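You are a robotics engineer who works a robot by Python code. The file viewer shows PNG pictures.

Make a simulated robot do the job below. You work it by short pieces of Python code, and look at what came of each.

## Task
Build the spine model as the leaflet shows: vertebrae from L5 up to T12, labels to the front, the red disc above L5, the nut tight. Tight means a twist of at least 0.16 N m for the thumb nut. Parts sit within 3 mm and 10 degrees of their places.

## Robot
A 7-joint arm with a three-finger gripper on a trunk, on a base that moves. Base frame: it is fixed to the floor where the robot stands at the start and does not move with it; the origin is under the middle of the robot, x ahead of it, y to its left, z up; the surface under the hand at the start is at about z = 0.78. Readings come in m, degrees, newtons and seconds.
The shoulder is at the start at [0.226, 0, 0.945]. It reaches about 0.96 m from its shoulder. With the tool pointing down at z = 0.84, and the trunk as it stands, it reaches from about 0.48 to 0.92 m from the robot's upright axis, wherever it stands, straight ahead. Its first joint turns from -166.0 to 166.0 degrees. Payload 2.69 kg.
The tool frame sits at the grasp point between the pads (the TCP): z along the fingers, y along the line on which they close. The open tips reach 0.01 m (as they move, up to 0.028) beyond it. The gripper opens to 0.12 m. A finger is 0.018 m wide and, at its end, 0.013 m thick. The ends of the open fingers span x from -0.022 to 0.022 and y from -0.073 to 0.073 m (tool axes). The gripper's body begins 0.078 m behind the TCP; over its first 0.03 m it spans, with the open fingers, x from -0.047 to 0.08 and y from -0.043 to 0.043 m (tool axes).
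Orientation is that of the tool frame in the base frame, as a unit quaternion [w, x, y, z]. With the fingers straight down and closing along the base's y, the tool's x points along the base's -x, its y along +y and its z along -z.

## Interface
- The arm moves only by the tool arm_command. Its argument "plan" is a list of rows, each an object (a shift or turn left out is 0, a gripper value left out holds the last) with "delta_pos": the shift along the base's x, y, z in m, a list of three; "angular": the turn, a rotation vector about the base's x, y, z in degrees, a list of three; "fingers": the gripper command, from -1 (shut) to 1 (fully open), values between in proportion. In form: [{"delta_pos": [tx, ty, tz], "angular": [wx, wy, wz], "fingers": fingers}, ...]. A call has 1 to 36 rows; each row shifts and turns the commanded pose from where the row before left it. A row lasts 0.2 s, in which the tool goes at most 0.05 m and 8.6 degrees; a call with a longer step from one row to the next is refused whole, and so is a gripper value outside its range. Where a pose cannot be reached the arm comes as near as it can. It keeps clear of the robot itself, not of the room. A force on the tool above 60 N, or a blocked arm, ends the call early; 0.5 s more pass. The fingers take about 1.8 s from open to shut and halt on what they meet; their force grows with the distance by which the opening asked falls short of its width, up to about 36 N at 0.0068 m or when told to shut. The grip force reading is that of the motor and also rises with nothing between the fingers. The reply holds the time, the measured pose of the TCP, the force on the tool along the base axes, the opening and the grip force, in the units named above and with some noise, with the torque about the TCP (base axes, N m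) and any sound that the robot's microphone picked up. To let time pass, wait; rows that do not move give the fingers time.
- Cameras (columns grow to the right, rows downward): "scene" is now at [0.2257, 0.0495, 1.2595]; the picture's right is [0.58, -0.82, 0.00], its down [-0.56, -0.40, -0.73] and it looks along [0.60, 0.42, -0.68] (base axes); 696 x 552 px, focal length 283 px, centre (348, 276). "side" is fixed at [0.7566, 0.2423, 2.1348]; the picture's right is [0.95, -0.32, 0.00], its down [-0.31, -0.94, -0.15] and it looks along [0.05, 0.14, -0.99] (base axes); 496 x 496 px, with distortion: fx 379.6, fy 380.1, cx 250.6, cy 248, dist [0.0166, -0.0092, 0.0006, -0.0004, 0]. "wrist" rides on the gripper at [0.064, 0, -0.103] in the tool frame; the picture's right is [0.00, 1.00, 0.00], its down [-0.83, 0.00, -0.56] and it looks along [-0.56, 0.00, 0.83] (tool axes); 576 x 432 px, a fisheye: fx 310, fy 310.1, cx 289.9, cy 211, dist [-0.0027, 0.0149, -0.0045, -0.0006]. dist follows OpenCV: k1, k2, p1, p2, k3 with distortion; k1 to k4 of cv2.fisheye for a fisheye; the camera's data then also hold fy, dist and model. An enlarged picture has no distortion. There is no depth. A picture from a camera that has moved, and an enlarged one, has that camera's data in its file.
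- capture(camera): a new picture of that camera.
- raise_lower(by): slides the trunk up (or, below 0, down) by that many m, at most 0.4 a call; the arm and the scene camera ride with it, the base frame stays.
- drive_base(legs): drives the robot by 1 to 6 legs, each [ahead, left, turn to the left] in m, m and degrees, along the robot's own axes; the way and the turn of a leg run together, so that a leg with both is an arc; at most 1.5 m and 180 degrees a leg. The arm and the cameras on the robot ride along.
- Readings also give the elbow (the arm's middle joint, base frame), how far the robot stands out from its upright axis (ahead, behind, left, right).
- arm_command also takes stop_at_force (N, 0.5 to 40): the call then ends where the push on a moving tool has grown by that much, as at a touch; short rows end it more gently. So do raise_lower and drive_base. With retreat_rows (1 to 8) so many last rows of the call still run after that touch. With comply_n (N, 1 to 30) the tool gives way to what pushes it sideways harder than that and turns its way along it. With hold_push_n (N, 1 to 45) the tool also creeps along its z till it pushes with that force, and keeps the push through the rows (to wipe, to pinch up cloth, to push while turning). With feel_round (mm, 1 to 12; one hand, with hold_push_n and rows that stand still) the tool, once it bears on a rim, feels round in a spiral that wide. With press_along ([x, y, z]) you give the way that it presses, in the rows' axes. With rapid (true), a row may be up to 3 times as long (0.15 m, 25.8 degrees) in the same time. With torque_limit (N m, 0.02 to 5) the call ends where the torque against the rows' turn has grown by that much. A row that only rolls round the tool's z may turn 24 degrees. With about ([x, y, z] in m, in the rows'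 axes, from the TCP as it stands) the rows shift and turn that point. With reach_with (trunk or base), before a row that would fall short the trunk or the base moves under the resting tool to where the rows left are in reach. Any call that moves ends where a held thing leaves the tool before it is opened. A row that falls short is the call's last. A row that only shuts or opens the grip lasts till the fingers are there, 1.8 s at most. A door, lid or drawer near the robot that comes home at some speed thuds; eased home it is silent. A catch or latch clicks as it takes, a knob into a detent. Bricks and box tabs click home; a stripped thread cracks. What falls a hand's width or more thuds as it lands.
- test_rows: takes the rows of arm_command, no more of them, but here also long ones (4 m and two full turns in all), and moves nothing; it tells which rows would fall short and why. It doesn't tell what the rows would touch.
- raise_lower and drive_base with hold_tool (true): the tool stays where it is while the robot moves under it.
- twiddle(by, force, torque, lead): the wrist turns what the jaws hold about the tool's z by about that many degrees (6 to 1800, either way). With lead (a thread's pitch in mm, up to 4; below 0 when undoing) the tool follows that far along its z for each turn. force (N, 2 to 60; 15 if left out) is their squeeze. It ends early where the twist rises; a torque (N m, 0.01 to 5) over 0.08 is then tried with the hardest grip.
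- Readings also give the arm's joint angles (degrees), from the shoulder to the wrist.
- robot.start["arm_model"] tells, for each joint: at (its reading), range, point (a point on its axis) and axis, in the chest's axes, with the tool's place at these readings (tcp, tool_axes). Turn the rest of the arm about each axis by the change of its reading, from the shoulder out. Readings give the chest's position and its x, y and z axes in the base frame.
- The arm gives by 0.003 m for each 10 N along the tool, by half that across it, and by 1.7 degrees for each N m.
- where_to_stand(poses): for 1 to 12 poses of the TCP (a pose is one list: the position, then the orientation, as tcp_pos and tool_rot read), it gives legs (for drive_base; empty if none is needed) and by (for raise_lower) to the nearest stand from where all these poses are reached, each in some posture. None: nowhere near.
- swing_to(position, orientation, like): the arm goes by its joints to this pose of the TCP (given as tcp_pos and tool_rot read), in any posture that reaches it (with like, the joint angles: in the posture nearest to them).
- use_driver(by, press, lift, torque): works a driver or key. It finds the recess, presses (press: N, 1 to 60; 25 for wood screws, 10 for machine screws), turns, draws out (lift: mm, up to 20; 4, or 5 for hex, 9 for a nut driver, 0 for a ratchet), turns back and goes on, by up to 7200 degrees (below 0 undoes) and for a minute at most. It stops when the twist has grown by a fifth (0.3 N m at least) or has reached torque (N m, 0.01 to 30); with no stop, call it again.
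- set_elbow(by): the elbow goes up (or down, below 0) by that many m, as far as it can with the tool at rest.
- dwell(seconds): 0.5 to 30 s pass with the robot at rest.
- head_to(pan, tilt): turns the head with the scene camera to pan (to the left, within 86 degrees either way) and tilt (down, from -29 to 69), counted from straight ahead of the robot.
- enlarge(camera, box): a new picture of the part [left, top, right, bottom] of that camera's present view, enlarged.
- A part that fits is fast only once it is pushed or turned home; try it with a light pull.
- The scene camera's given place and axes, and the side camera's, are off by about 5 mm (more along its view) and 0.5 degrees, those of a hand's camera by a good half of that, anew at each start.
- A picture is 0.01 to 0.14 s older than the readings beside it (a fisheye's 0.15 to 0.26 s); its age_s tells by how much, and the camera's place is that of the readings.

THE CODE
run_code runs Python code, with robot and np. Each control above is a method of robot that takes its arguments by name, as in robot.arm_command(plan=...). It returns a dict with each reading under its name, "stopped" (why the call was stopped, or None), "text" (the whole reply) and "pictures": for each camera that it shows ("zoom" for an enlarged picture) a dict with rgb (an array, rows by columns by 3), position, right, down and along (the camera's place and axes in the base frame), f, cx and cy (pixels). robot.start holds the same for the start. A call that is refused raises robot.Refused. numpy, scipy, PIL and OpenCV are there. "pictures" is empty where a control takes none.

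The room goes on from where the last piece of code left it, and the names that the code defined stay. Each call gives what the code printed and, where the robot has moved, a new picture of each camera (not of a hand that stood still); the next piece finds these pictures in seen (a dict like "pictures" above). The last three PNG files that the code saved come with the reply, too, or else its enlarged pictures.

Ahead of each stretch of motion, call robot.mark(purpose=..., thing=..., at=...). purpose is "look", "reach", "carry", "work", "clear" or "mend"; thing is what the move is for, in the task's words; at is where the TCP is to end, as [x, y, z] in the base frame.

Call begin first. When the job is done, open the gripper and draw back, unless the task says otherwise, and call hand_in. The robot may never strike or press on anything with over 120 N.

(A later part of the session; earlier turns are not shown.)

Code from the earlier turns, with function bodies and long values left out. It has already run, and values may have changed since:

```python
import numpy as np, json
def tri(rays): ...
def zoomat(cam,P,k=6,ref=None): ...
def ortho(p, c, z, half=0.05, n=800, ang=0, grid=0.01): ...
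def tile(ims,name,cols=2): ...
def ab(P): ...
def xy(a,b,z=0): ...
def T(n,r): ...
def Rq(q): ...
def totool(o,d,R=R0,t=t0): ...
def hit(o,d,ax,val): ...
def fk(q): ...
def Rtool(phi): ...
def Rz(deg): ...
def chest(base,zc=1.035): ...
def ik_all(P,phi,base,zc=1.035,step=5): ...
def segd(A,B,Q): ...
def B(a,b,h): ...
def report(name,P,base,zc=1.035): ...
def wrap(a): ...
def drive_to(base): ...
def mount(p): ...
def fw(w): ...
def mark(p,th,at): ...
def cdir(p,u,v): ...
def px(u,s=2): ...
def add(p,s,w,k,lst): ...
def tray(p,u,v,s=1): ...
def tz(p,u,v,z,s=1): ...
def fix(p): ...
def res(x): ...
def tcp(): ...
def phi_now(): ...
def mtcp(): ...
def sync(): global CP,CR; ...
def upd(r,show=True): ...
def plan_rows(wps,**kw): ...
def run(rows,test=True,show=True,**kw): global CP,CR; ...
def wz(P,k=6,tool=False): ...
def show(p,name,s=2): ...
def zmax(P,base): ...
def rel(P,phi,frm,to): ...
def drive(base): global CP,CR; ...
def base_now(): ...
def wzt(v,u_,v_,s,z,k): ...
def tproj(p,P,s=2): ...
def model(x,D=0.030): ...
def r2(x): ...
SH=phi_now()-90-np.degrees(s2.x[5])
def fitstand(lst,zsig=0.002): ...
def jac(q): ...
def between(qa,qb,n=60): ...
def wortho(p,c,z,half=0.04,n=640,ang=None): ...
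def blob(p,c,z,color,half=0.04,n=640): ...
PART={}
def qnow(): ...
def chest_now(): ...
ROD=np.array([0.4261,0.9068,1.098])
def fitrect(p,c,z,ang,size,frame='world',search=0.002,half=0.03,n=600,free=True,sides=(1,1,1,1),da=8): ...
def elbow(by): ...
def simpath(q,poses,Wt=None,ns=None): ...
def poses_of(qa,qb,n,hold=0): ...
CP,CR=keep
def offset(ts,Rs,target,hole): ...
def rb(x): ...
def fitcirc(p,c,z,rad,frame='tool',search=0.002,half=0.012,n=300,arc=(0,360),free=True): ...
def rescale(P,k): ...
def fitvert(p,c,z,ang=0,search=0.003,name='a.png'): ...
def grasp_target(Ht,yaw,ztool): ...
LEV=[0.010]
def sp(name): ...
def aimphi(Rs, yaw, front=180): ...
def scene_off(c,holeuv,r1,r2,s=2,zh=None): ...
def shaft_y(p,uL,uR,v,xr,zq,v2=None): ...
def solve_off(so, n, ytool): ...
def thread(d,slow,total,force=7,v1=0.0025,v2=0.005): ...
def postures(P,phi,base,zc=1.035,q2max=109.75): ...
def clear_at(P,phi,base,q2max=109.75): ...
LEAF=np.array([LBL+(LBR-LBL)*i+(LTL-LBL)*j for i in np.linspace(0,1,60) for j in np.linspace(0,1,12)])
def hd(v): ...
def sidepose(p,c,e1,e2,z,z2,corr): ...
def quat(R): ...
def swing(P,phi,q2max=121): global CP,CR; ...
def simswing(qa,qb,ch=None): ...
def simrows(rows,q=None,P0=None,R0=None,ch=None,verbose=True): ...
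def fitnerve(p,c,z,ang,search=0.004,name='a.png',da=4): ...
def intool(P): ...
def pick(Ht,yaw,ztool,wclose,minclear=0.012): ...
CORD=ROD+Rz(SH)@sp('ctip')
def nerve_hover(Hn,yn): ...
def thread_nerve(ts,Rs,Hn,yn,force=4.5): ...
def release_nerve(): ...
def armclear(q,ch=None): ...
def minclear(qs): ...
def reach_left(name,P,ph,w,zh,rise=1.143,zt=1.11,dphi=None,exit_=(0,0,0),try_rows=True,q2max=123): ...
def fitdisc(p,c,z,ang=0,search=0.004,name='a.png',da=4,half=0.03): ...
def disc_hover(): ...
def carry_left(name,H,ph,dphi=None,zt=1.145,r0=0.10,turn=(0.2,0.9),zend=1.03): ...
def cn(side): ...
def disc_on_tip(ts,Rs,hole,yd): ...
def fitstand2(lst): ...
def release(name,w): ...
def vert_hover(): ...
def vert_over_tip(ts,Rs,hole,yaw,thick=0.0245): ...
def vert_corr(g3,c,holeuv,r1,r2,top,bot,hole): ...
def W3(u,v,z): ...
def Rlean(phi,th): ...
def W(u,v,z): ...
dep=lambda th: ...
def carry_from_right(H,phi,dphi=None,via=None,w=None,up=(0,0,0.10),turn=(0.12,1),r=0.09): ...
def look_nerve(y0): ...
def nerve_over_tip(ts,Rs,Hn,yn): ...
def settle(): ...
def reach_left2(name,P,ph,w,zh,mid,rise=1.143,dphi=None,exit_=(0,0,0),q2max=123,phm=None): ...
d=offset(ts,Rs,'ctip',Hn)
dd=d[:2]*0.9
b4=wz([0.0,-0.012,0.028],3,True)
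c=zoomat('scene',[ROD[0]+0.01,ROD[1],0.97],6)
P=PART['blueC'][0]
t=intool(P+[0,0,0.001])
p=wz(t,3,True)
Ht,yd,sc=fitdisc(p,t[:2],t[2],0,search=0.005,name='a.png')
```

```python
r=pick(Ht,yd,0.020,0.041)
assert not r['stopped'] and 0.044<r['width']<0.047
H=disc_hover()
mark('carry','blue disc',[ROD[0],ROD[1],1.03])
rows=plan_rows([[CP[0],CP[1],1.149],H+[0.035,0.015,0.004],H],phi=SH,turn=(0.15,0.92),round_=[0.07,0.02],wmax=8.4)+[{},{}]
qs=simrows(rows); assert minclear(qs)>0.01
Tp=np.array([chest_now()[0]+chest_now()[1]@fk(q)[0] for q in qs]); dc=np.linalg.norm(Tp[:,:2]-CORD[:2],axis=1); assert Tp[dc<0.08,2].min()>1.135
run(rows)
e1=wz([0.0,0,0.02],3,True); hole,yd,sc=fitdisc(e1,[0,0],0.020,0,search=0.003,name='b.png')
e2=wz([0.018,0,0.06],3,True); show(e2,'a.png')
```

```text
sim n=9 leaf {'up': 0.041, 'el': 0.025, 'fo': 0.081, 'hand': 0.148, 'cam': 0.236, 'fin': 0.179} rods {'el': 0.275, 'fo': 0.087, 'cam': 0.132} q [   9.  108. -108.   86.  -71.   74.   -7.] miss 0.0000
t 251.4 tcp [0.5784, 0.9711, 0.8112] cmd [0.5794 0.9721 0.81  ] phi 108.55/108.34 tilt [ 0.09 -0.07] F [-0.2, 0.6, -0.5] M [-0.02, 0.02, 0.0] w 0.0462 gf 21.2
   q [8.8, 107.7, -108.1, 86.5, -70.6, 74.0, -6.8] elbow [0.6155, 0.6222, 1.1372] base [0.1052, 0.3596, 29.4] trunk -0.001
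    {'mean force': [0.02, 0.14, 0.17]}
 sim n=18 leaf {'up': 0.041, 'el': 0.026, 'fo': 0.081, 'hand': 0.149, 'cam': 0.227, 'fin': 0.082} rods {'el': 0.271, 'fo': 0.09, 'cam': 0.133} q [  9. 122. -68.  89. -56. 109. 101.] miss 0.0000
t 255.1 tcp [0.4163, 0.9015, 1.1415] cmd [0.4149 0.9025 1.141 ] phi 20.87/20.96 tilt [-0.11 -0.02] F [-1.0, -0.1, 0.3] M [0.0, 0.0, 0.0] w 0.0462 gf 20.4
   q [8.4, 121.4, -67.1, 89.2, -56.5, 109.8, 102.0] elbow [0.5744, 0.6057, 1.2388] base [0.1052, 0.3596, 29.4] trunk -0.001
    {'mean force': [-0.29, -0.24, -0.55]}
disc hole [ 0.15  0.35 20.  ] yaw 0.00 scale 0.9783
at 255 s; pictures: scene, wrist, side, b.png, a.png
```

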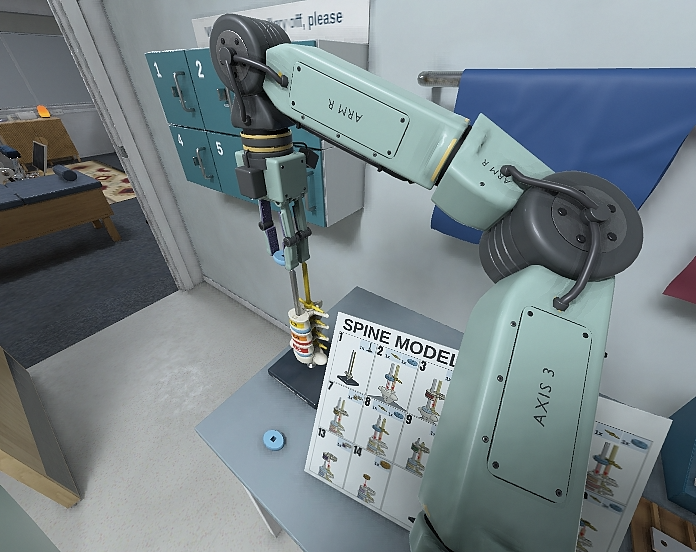

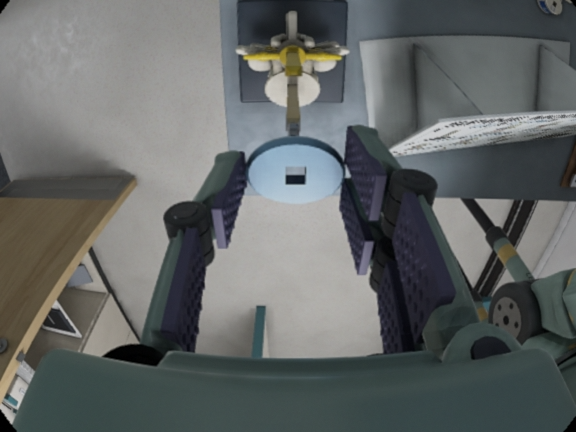

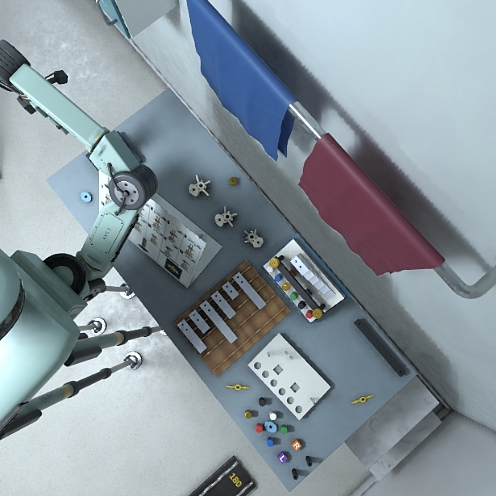

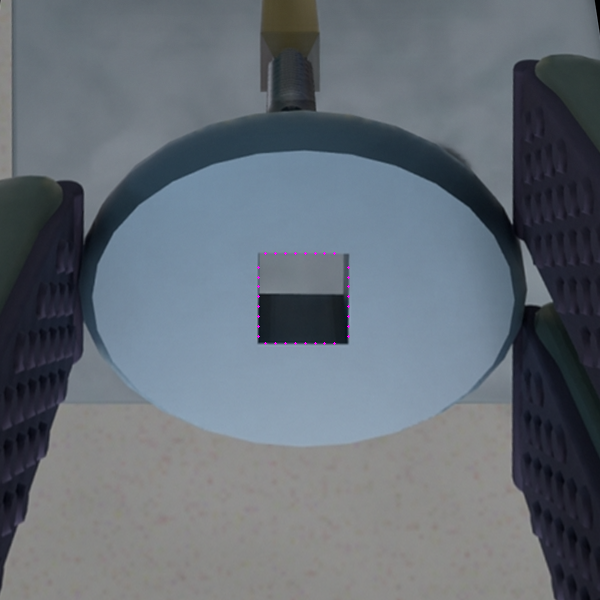

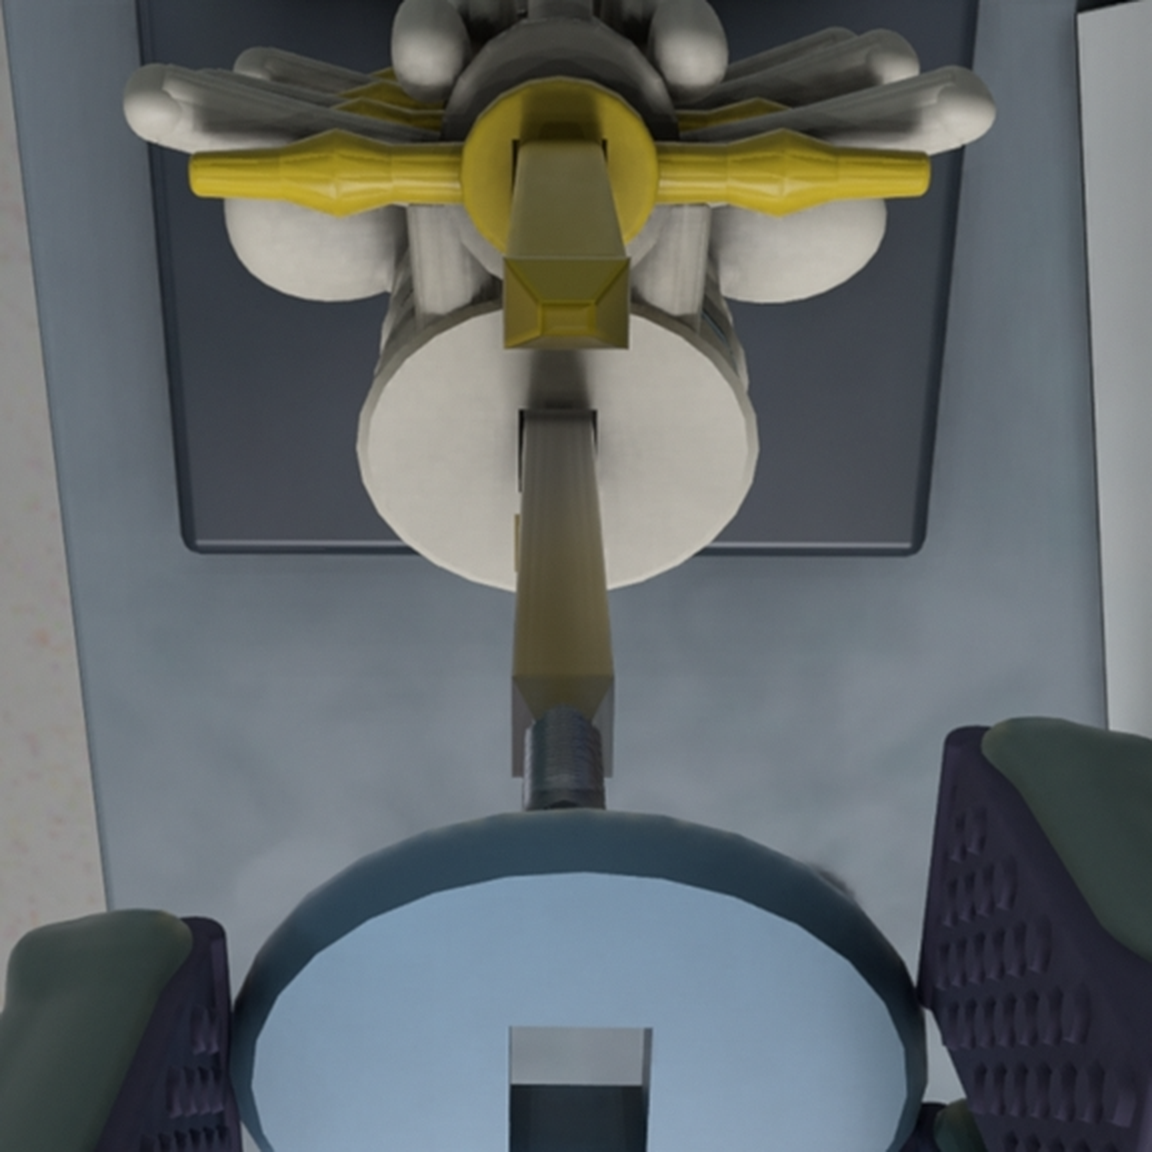

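```python
hole=rescale(hole,430/422); print(hole*1000)
ts,Rs=fitstand([(e2,'csBL',504,258),(e2,'csBR',630,258),(e2,'csFL',504,348),(e2,'csFR',629,349),(e2,'rsBL',512,676),(e2,'rsBR',614,676),(e2,'rsFL',512,776),(e2,'rsFR',612,777),(e2,'ctip',568,320),(e2,'rtBL',525,412),(e2,'rtBR',592,412)],zsig=0.001)
dW=offset(ts,Rs,'tip',hole); print(dW*1000, aimphi(Rs,yd,0))
assert np.linalg.norm(dW[:2]-(ROD-CP-CR@hole)[:2])<0.004
e3=disc_on_tip(ts,Rs,hole,yd)
```

```text
[-1.0445  0.3989 22.3261]
stand in tool [ 9.4069 -0.5594 43.0774] expected [12.  0. 43.] rot deg [-0.1048 -0.3699 -0.0293] res 0.47 sd [0.0859 0.0706 0.3629]
[  9.5308   4.7118 -20.6816] 20.988639739068987
[  9.5308   4.7118 -20.6816] 20.988639739068987
t 257.2 tcp [0.4256, 0.906, 1.1204] cmd [0.4244 0.9072 1.1193] phi 20.87/20.99 tilt [-0.11 -0.02] F [-0.1, -0.2, 0.2] M [0.0, -0.02, 0.02] w 0.0462 gf 20.5
   q [9.1, 119.8, -68.6, 90.8, -58.0, 108.0, 101.3] elbow [0.5817, 0.6081, 1.2286] base [0.1052, 0.3596, 29.4] trunk -0.001
at 257 s; pictures: scene, wrist, side, a.png
```

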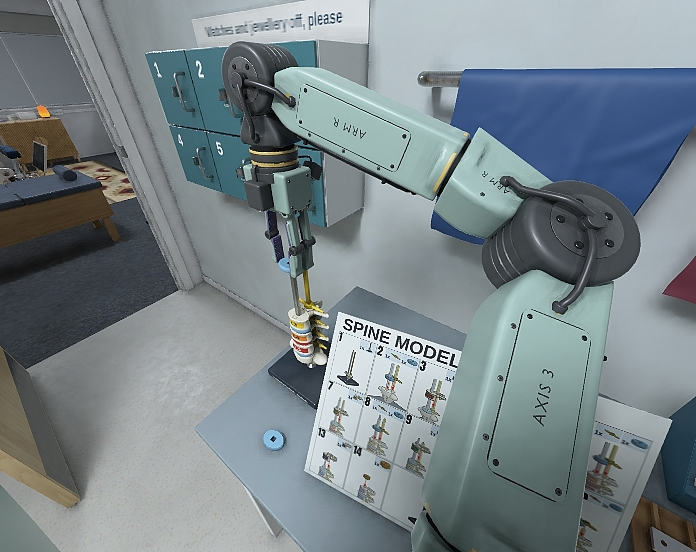

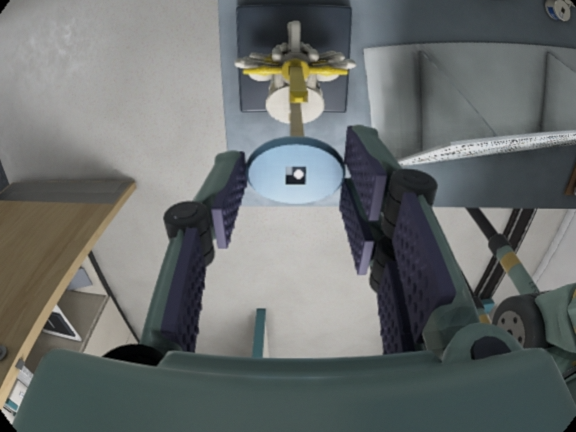

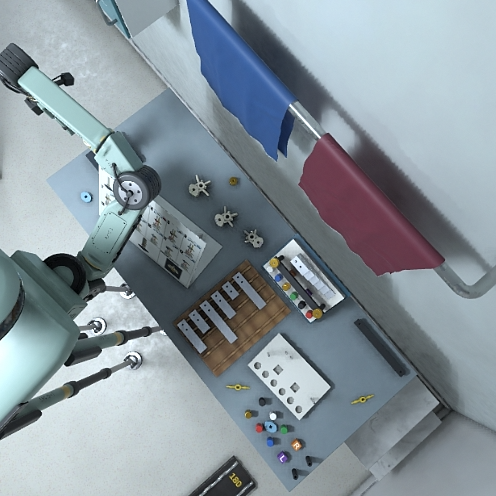

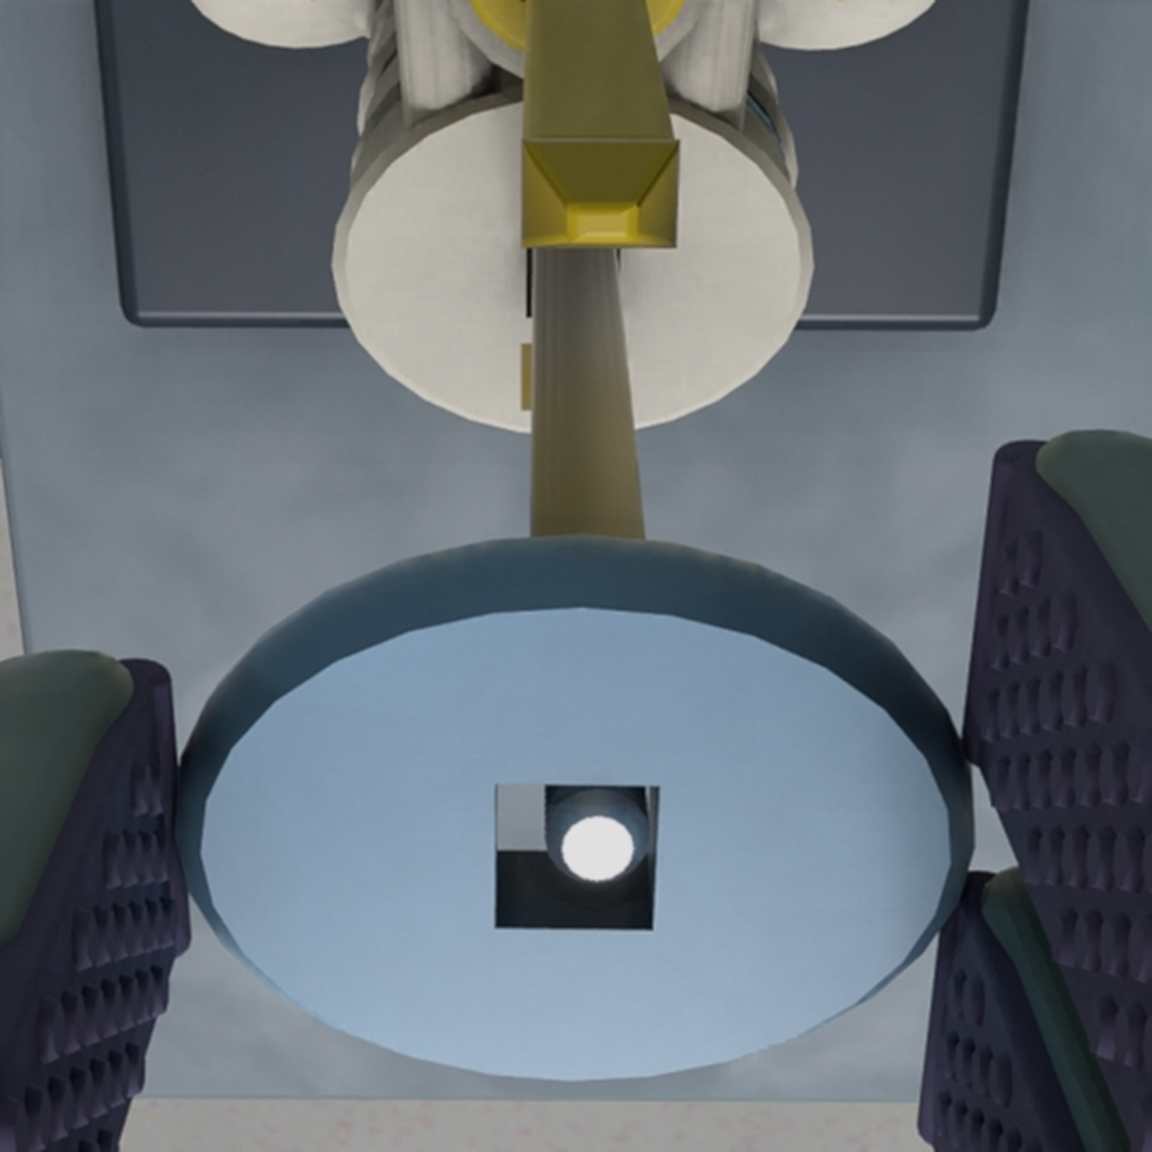

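```python
ts,Rs=fitstand([(e3,'csBL',524,140),(e3,'csBR',679,140),(e3,'csFL',523,247),(e3,'csFR',676,247),(e3,'tip',597,848),(e3,'ctip',602,223)],zsig=0.001)
d=offset(ts,Rs,'tip',hole); print(d*1000,CR.T@d*1000)
assert np.linalg.norm(d[:2])<0.0025
r=thread(d[:2],0.018,CP[2]-1.029,force=8)
if not r['stopped'] and np.linalg.norm(r['wrist_force'])<5:
    r=release('blue disc',0.056)
c=zoomat('scene',[ROD[0]+0.01,ROD[1],0.97],6); show(c,'a.png',1.5)
```

```text
stand in tool [-0.3905  1.6335 22.2515] expected [ 1.4138  0.9915 21.3184] rot deg [-0.1651  0.1026 -0.0704] res 0.46 sd [0.187  0.0809 0.4409]
[ 1.052  -0.9199  0.0699] [ 0.6527  1.2356 -0.0699]
 sim n=23 leaf {'up': 0.064, 'el': 0.067, 'fo': 0.12, 'hand': 0.073, 'cam': 0.143, 'fin': 0.057} rods {'el': 0.284, 'fo': 0.124, 'cam': 0.039} q [ 11. 112. -73. 102. -64. 101. 105.] miss 0.0000
t 262.2 tcp [0.4256, 0.9067, 1.0279] cmd [0.4255 0.9063 1.029 ] phi 20.87/20.99 tilt [ 0.02 -0.11] F [0.6, 0.6, -0.2] M [0.01, -0.02, 0.03] w 0.0462 gf 20.9
   q [11.6, 113.3, -73.8, 101.9, -63.4, 99.8, 104.6] elbow [0.6038, 0.6015, 1.1875] base [0.1052, 0.3596, 29.4] trunk -0.001
t 263.6 tcp [0.4255, 0.9067, 1.0278] cmd [0.4255 0.9063 1.029 ] phi 20.87/20.99 tilt [0. 0.] F [-0.7, -0.1, 0.2] M [-0.01, 0.03, -0.01] w 0.0559 gf 0.0
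   q [11.6, 113.3, -73.8, 101.9, -63.4, 99.8, 104.6] elbow [0.6038, 0.6015, 1.1875] base [0.1052, 0.3596, 29.4] trunk -0.001
    {'mean force': [0.37, 0.0, -0.02]}
at 264 s; pictures: scene, wrist, side, a.png
```

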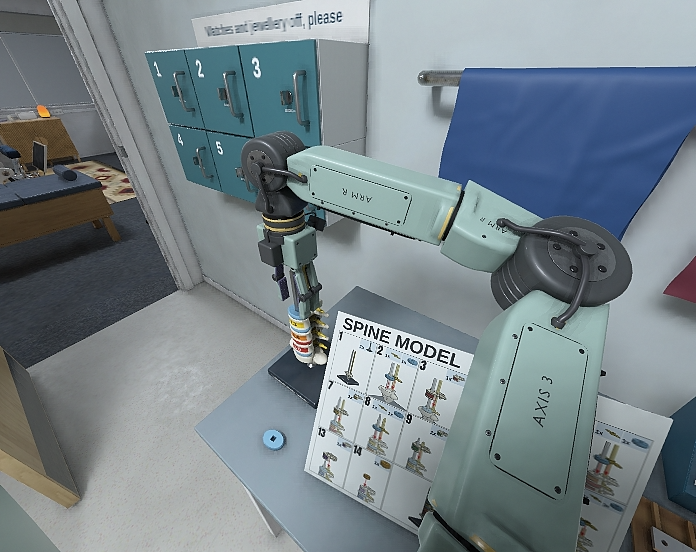

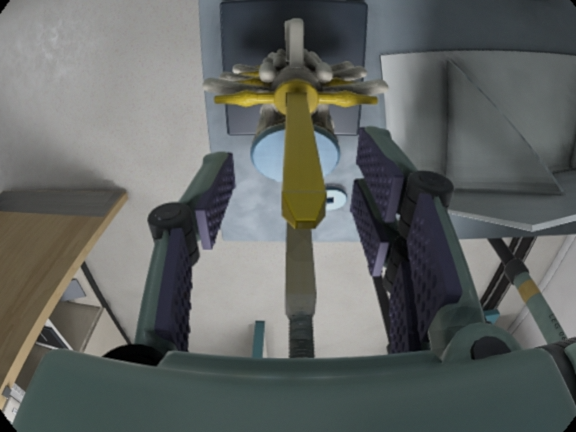

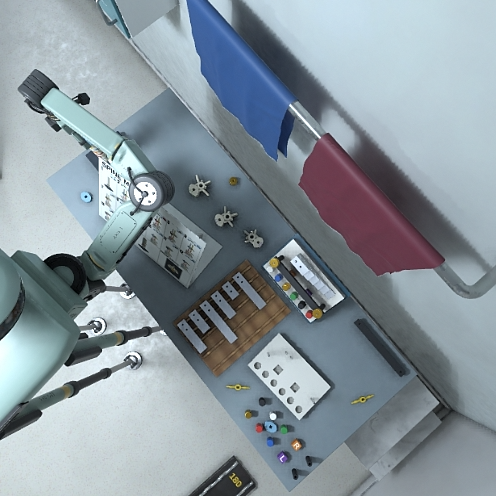

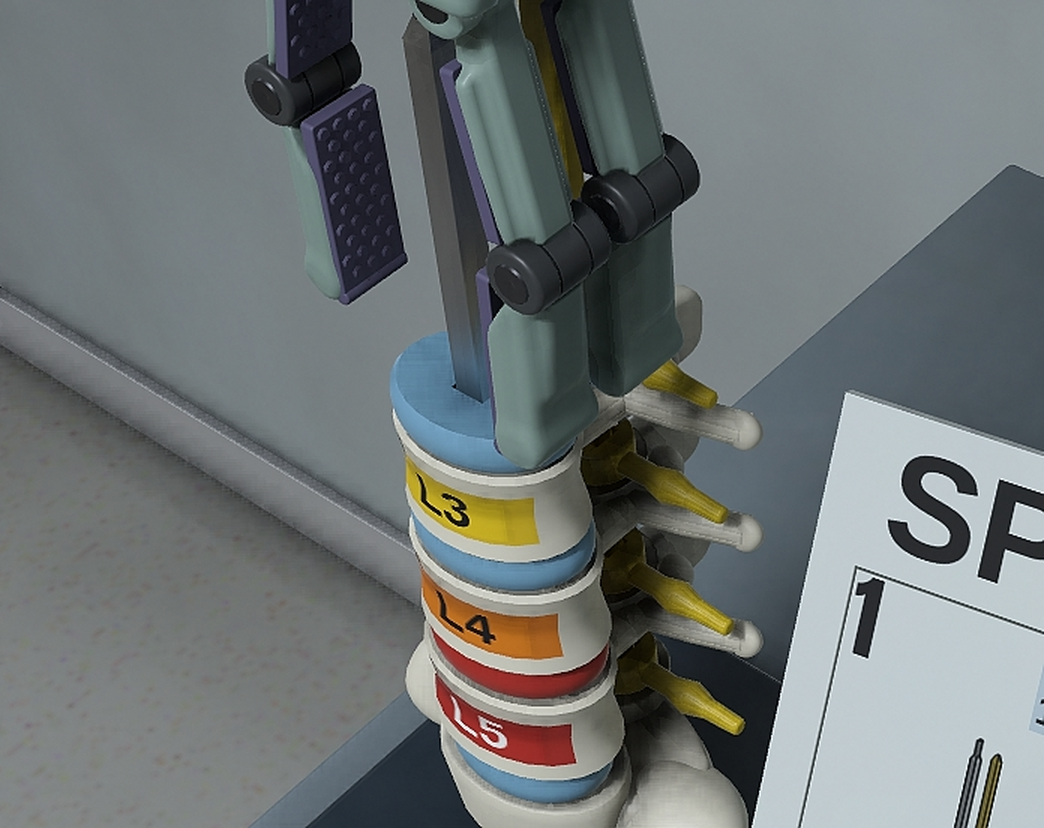

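```python
LEV[0]=0.1135
for nm in ('L2','L1','T12','nut'):
    P,ph=PART[nm]
    for q2 in (108.5,111,115):
        q=postures([P[0],P[1],0.817],ph,base_now(),q2max=q2)
        print(nm,q2,{k:round(float(v),3) for k,v in armclear(q)[0].items()},np.degrees(q).round(0))
print(LEAF.shape, LEAF[:,2].min(), LEAF[:,2].max())
```

```text
L2 108.5 {'up': 0.128, 'el': 0.085, 'fo': 0.021, 'hand': 0.076, 'cam': 0.087, 'fin': 0.136} [  55.  107.  -99.  115.  -78.   75. -106.]
L2 111 {'up': 0.136, 'el': 0.092, 'fo': 0.03, 'hand': 0.076, 'cam': 0.087, 'fin': 0.136} [  54.  110. -101.  115.  -75.   72. -107.]
L2 115 {'up': 0.146, 'el': 0.101, 'fo': 0.037, 'hand': 0.076, 'cam': 0.087, 'fin': 0.136} [  53.  114. -103.  115.  -73.   69. -108.]
L1 108.5 {'up': 0.208, 'el': 0.19, 'fo': -0.0, 'hand': 0.047, 'cam': 0.066, 'fin': 0.11} [  74.  107.  -99.  115.  -78.   75. -116.]
L1 111 {'up': 0.213, 'el': 0.196, 'fo': 0.006, 'hand': 0.047, 'cam': 0.066, 'fin': 0.11} [  73.  110. -101.  115.  -75.   72. -116.]
L1 115 {'up': 0.216, 'el': 0.201, 'fo': 0.011, 'hand': 0.047, 'cam': 0.065, 'fin': 0.11} [  72.  114. -103.  115.  -73.   69. -117.]
T12 108.5 {'up': 0.216, 'el': 0.216, 'fo': 0.078, 'hand': 0.101, 'cam': 0.204, 'fin': 0.153} [  77.  108. -105.   94.  -73.   75.  102.]
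T12 111 {'up': 0.216, 'el': 0.22, 'fo': 0.078, 'hand': 0.101, 'cam': 0.204, 'fin': 0.153} [  76.  111. -108.   94.  -69.   72.  101.]
T12 115 {'up': 0.216, 'el': 0.223, 'fo': 0.078, 'hand': 0.101, 'cam': 0.204, 'fin': 0.153} [  75.  115. -113.   94.  -65.   68.   99.]
nut 108.5 {'up': 0.099, 'el': 0.053, 'fo': 0.044, 'hand': 0.193, 'cam': 0.287, 'fin': 0.237} [  47.  108. -108.   86.  -70.   75.   81.]
nut 111 {'up': 0.107, 'el': 0.06, 'fo': 0.055, 'hand': 0.193, 'cam': 0.287, 'fin': 0.237} [  46.  111. -111.   86.  -67.   72.   80.]
nut 115 {'up': 0.12, 'el': 0.073, 'fo': 0.069, 'hand': 0.193, 'cam': 0.287, 'fin': 0.237} [  45.  114. -116.   86.  -62.   68.   78.]
(720, 3) 0.776 1.039
at 264 s; pictures: none, as the robot has not moved
```

```python
P=PART['L2'][0]
mark('reach','vertebra L2',[P[0],P[1],0.817])
rows=plan_rows([[CP[0],CP[1],1.145],[0.60,0.85,1.145],[0.69,0.72,1.11]],dphi=192.7-phi_now(),turn=(0.2,1),w=0.062,wwin=(0.5,1),round_=[0.012,0.08],wmax=8.4)
# keep the hand unturned until the fingers are above the rod
z=CP[2]+np.cumsum([r_['delta_pos'][2] for r_ in rows]); a=np.cumsum([r_['angular'][2] for r_ in rows]); print(len(rows),np.c_[z,a][:12].round(3))
qs=simrows(rows); print(minclear(qs))
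```

```text
31 [[ 1.03   0.   ]
 [ 1.034  0.   ]
 [ 1.041  0.   ]
 [ 1.051  0.   ]
 [ 1.063  0.   ]
 [ 1.078  0.   ]
 [ 1.096  0.701]
 [ 1.115  3.547]
 [ 1.133  8.584]
 [ 1.145 15.803]
 [ 1.145 23.948]
 [ 1.145 32.094]]
 sim n=31 leaf {'up': 0.069, 'el': 0.072, 'fo': 0.122, 'hand': 0.071, 'cam': 0.142, 'fin': 0.057} rods {'el': 0.275, 'fo': 0.122, 'cam': 0.037} q [  47.  112.  -64.   91.  -65.  113. -108.] miss 0.0000
0.05745258355931521
at 264 s; pictures: none, as the robot has not moved
```

```python
run(rows); swing([P[0],P[1],0.868],192.7,123); settle()
print(armclear(qnow())[0])
t=intool([P[0],P[1],0.8035]); print(t)
p=wz(t+[-0.012,0,0],3,True); show(p,'b.png')
Ht,yv=fitvert(p,t[:2],t[2],search=0.005)
```

```text
t 270.3 tcp [0.6897, 0.7194, 1.1104] cmd [0.69 0.72 1.11] phi -167.03/-167.30 tilt [-0.13  0.1 ] F [-0.5, -0.5, 0.2] M [0.0, 0.02, -0.03] w 0.062 gf 0.0
   q [47.0, 112.0, -63.5, 91.3, -65.1, 113.8, -108.5] elbow [0.629, 0.3994, 1.1864] base [0.1052, 0.3596, 29.4] trunk -0.001
 swing: leaf 0.056 rods 0.233 max a 0.917 [  54.  122. -101.  114.  -63.   68. -112.]
t 271.8 tcp [0.6877, 0.7021, 0.869] cmd [0.6872 0.7016 0.868 ] phi -167.60/-167.30 tilt [ 0.25 -0.2 ] F [-0.3, -0.5, 0.7] M [-0.02, -0.01, 0.0] w 0.062 gf 0.1
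   q [55.6, 113.6, -95.2, 113.6, -70.1, 76.5, -108.3] elbow [0.6165, 0.3539, 1.1789] base [0.1052, 0.3596, 29.4] trunk -0.001
{'up': np.float64(0.15489223194007223), 'el': np.float64(0.11096357771036927), 'fo': np.float64(0.06536620397347677), 'hand': np.float64(0.07754428196091301), 'cam': np.float64(0.06288778778238852), 'fin': np.float64(0.11134435790069601)}
[0.     0.     0.0645]
hole [-0.7061  1.4583 64.8806] yaw 0.23 (square 0.65) side 9.21 canal r 6.99 k 1.0023
at 272 s; pictures: scene, wrist, side, b.png, a.png
```

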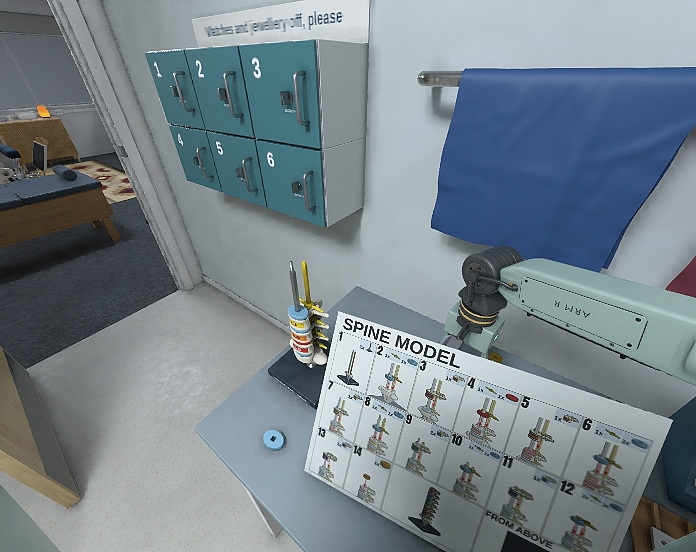

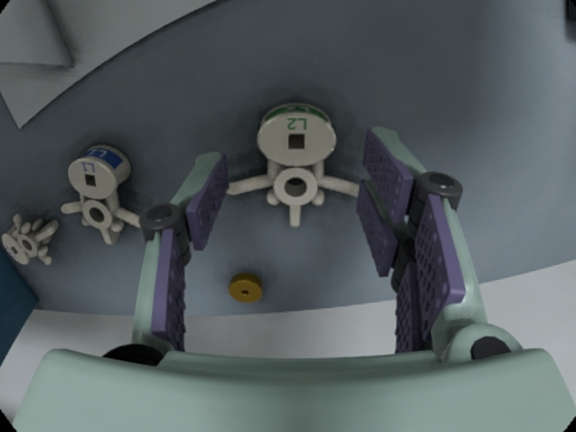

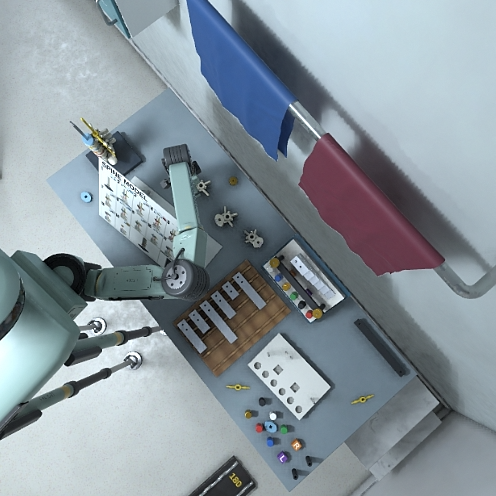

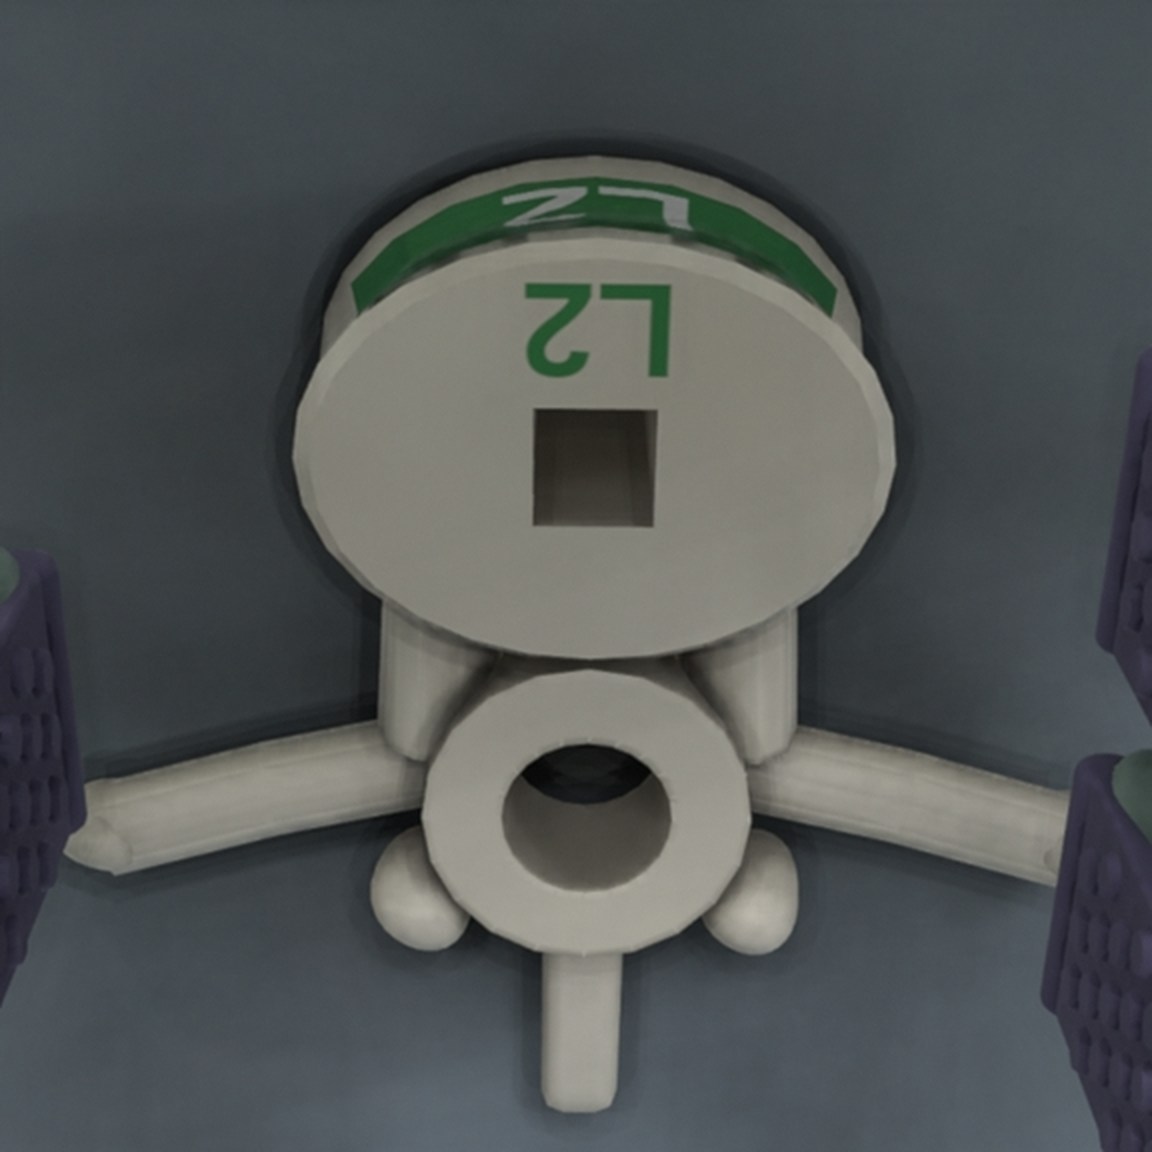

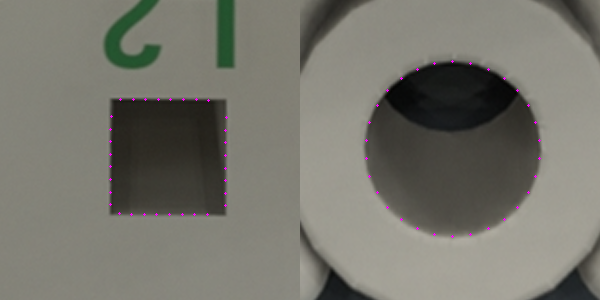

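```python
pn1=wz(PART['nut'][0],6); show(pn1,'a.png',1.5)
pl1=wz(PART['L1'][0],5); show(pl1,'b.png',1.5)
r=pick(Ht,yv,0.0138,0.0394)
```

```text
sim n=9 leaf {'up': 0.12, 'el': 0.077, 'fo': 0.015, 'hand': 0.078, 'cam': 0.065, 'fin': 0.114} rods {'el': 0.529, 'fo': 0.273, 'cam': 0.258} q [  55.  104.  -97.  115.  -80.   78. -105.] miss 0.0000
t 274.7 tcp [0.6854, 0.7037, 0.8174] cmd [0.6866 0.703  0.8169] phi -167.48/-167.53 tilt [-0.1  -0.13] F [0.3, 0.2, -0.2] M [0.01, 0.01, 0.0] w 0.0447 gf 21.1
   q [54.4, 106.8, -98.5, 114.8, -77.8, 75.6, -105.4] elbow [0.6337, 0.3547, 1.1356] base [0.1052, 0.3596, 29.4] trunk -0.001
    {'mean force': [0.01, -0.02, -0.27]}
at 275 s; pictures: scene, wrist, side, a.png, b.png
```

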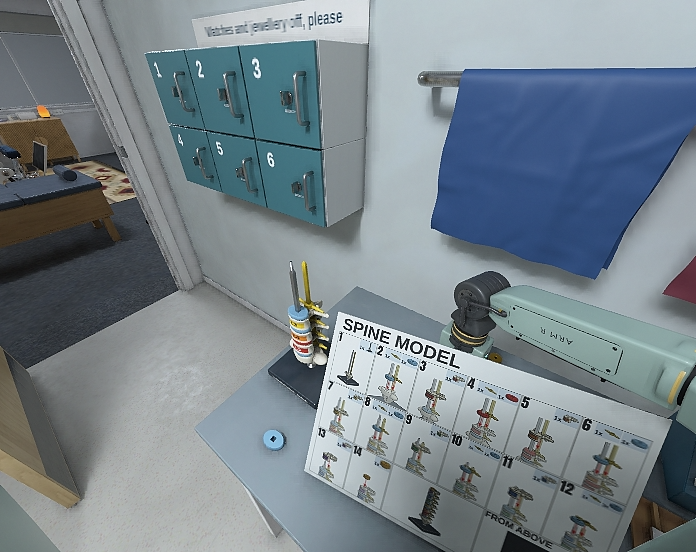

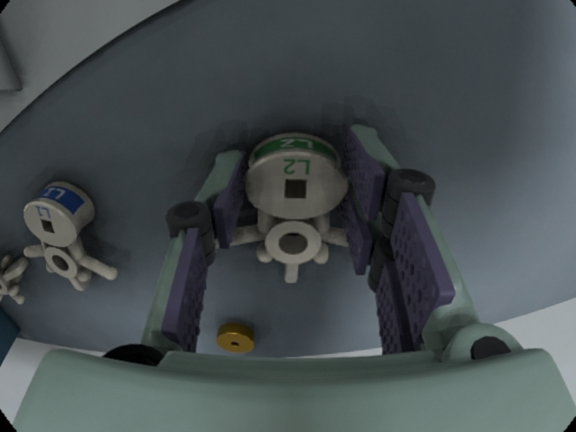

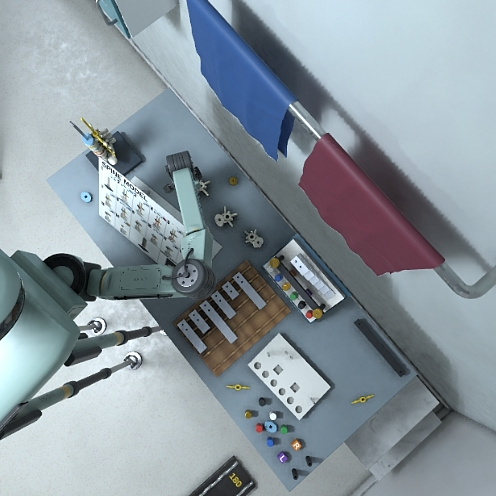

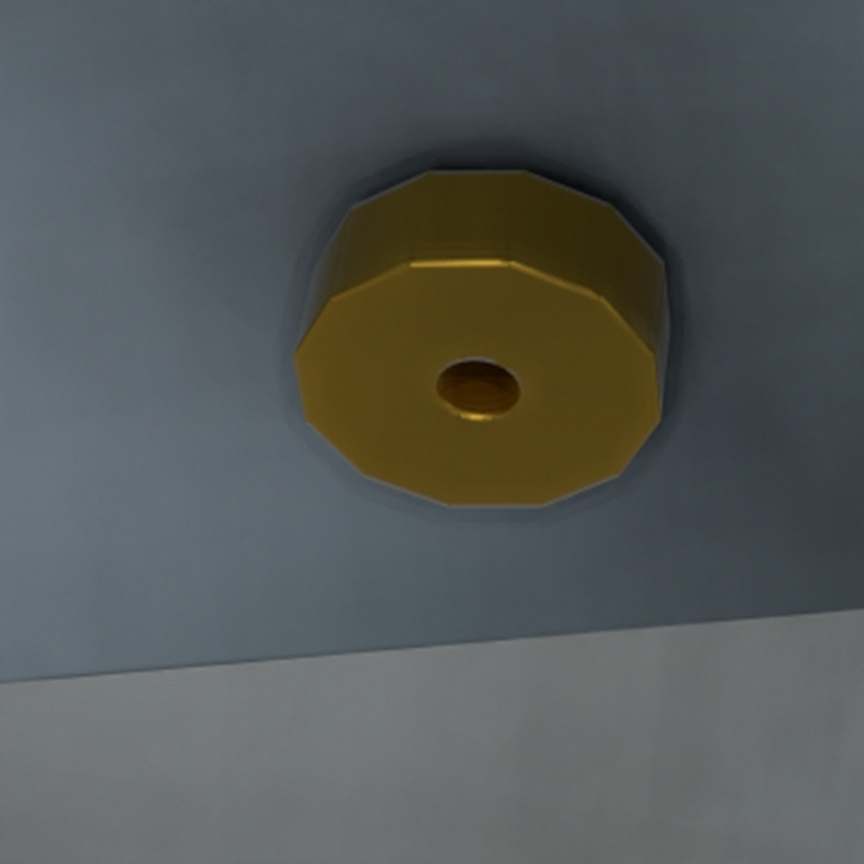

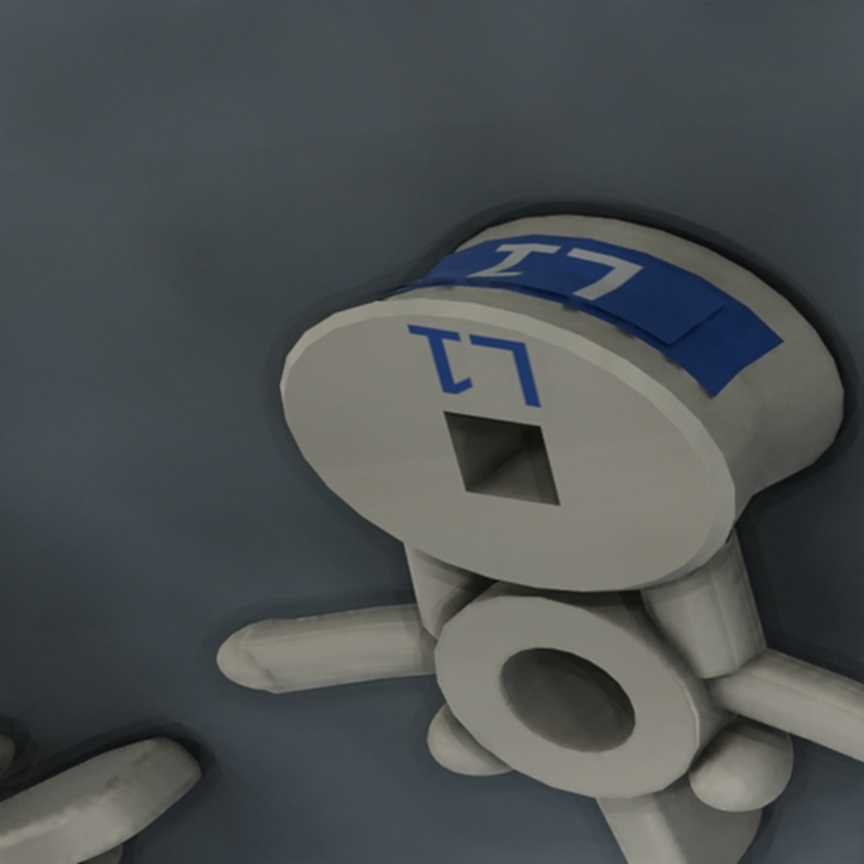

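```python
H=vert_hover()
mark('carry','vertebra L2',[ROD[0],ROD[1],1.03])
rows=plan_rows([[CP[0],CP[1]+0.005,1.159],H+[0.03,-0.025,0.004],H],phi=SH+180+0.5,turn=(0.3,0.9),round_=[0.085,0.02],wmax=8.4)+[{},{}]
qs=simrows(rows); assert minclear(qs)>0.01
Tp=np.array([chest_now()[0]+chest_now()[1]@fk(q)[0] for q in qs]); dc=np.linalg.norm(Tp[:,:2]-CORD[:2],axis=1); assert Tp[dc<0.1,2].min()>1.148
run(rows)
g1=wz([-0.012,0,0.014],2.5,True); hole,yv=fitvert(g1,[-0.001,0],0.0138,search=0.003,name='b.png')
g2=wz([0.018,0,0.075],3,True); show(g2,'a.png')
```

```text
sim n=23 leaf {'up': 0.117, 'el': 0.083, 'fo': 0.023, 'hand': 0.075, 'cam': 0.041, 'fin': 0.066} rods {'el': 0.285, 'fo': 0.231, 'cam': 0.157} q [  8. 123. -69.  83. -57. 111. -84.] miss 0.0000
t 279.4 tcp [0.4429, 0.9138, 1.1535] cmd [0.4438 0.9136 1.153 ] phi -158.32/-158.54 tilt [ 0.16 -0.2 ] F [-0.5, 0.1, 0.3] M [0.01, 0.01, 0.01] w 0.0441 gf 19.9
   q [8.6, 123.9, -70.3, 83.5, -56.3, 110.1, -84.9] elbow [0.5656, 0.6035, 1.247] base [0.1052, 0.3596, 29.4] trunk -0.001
    {'mean force': [-0.39, -0.3, -0.21]}
hole [-1.9933  0.3703 13.1763] yaw -2.69 (square -2.70) side 9.26 canal r 7.04 k 0.9946
at 279 s; pictures: scene, wrist, side, b.png, a.png
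```

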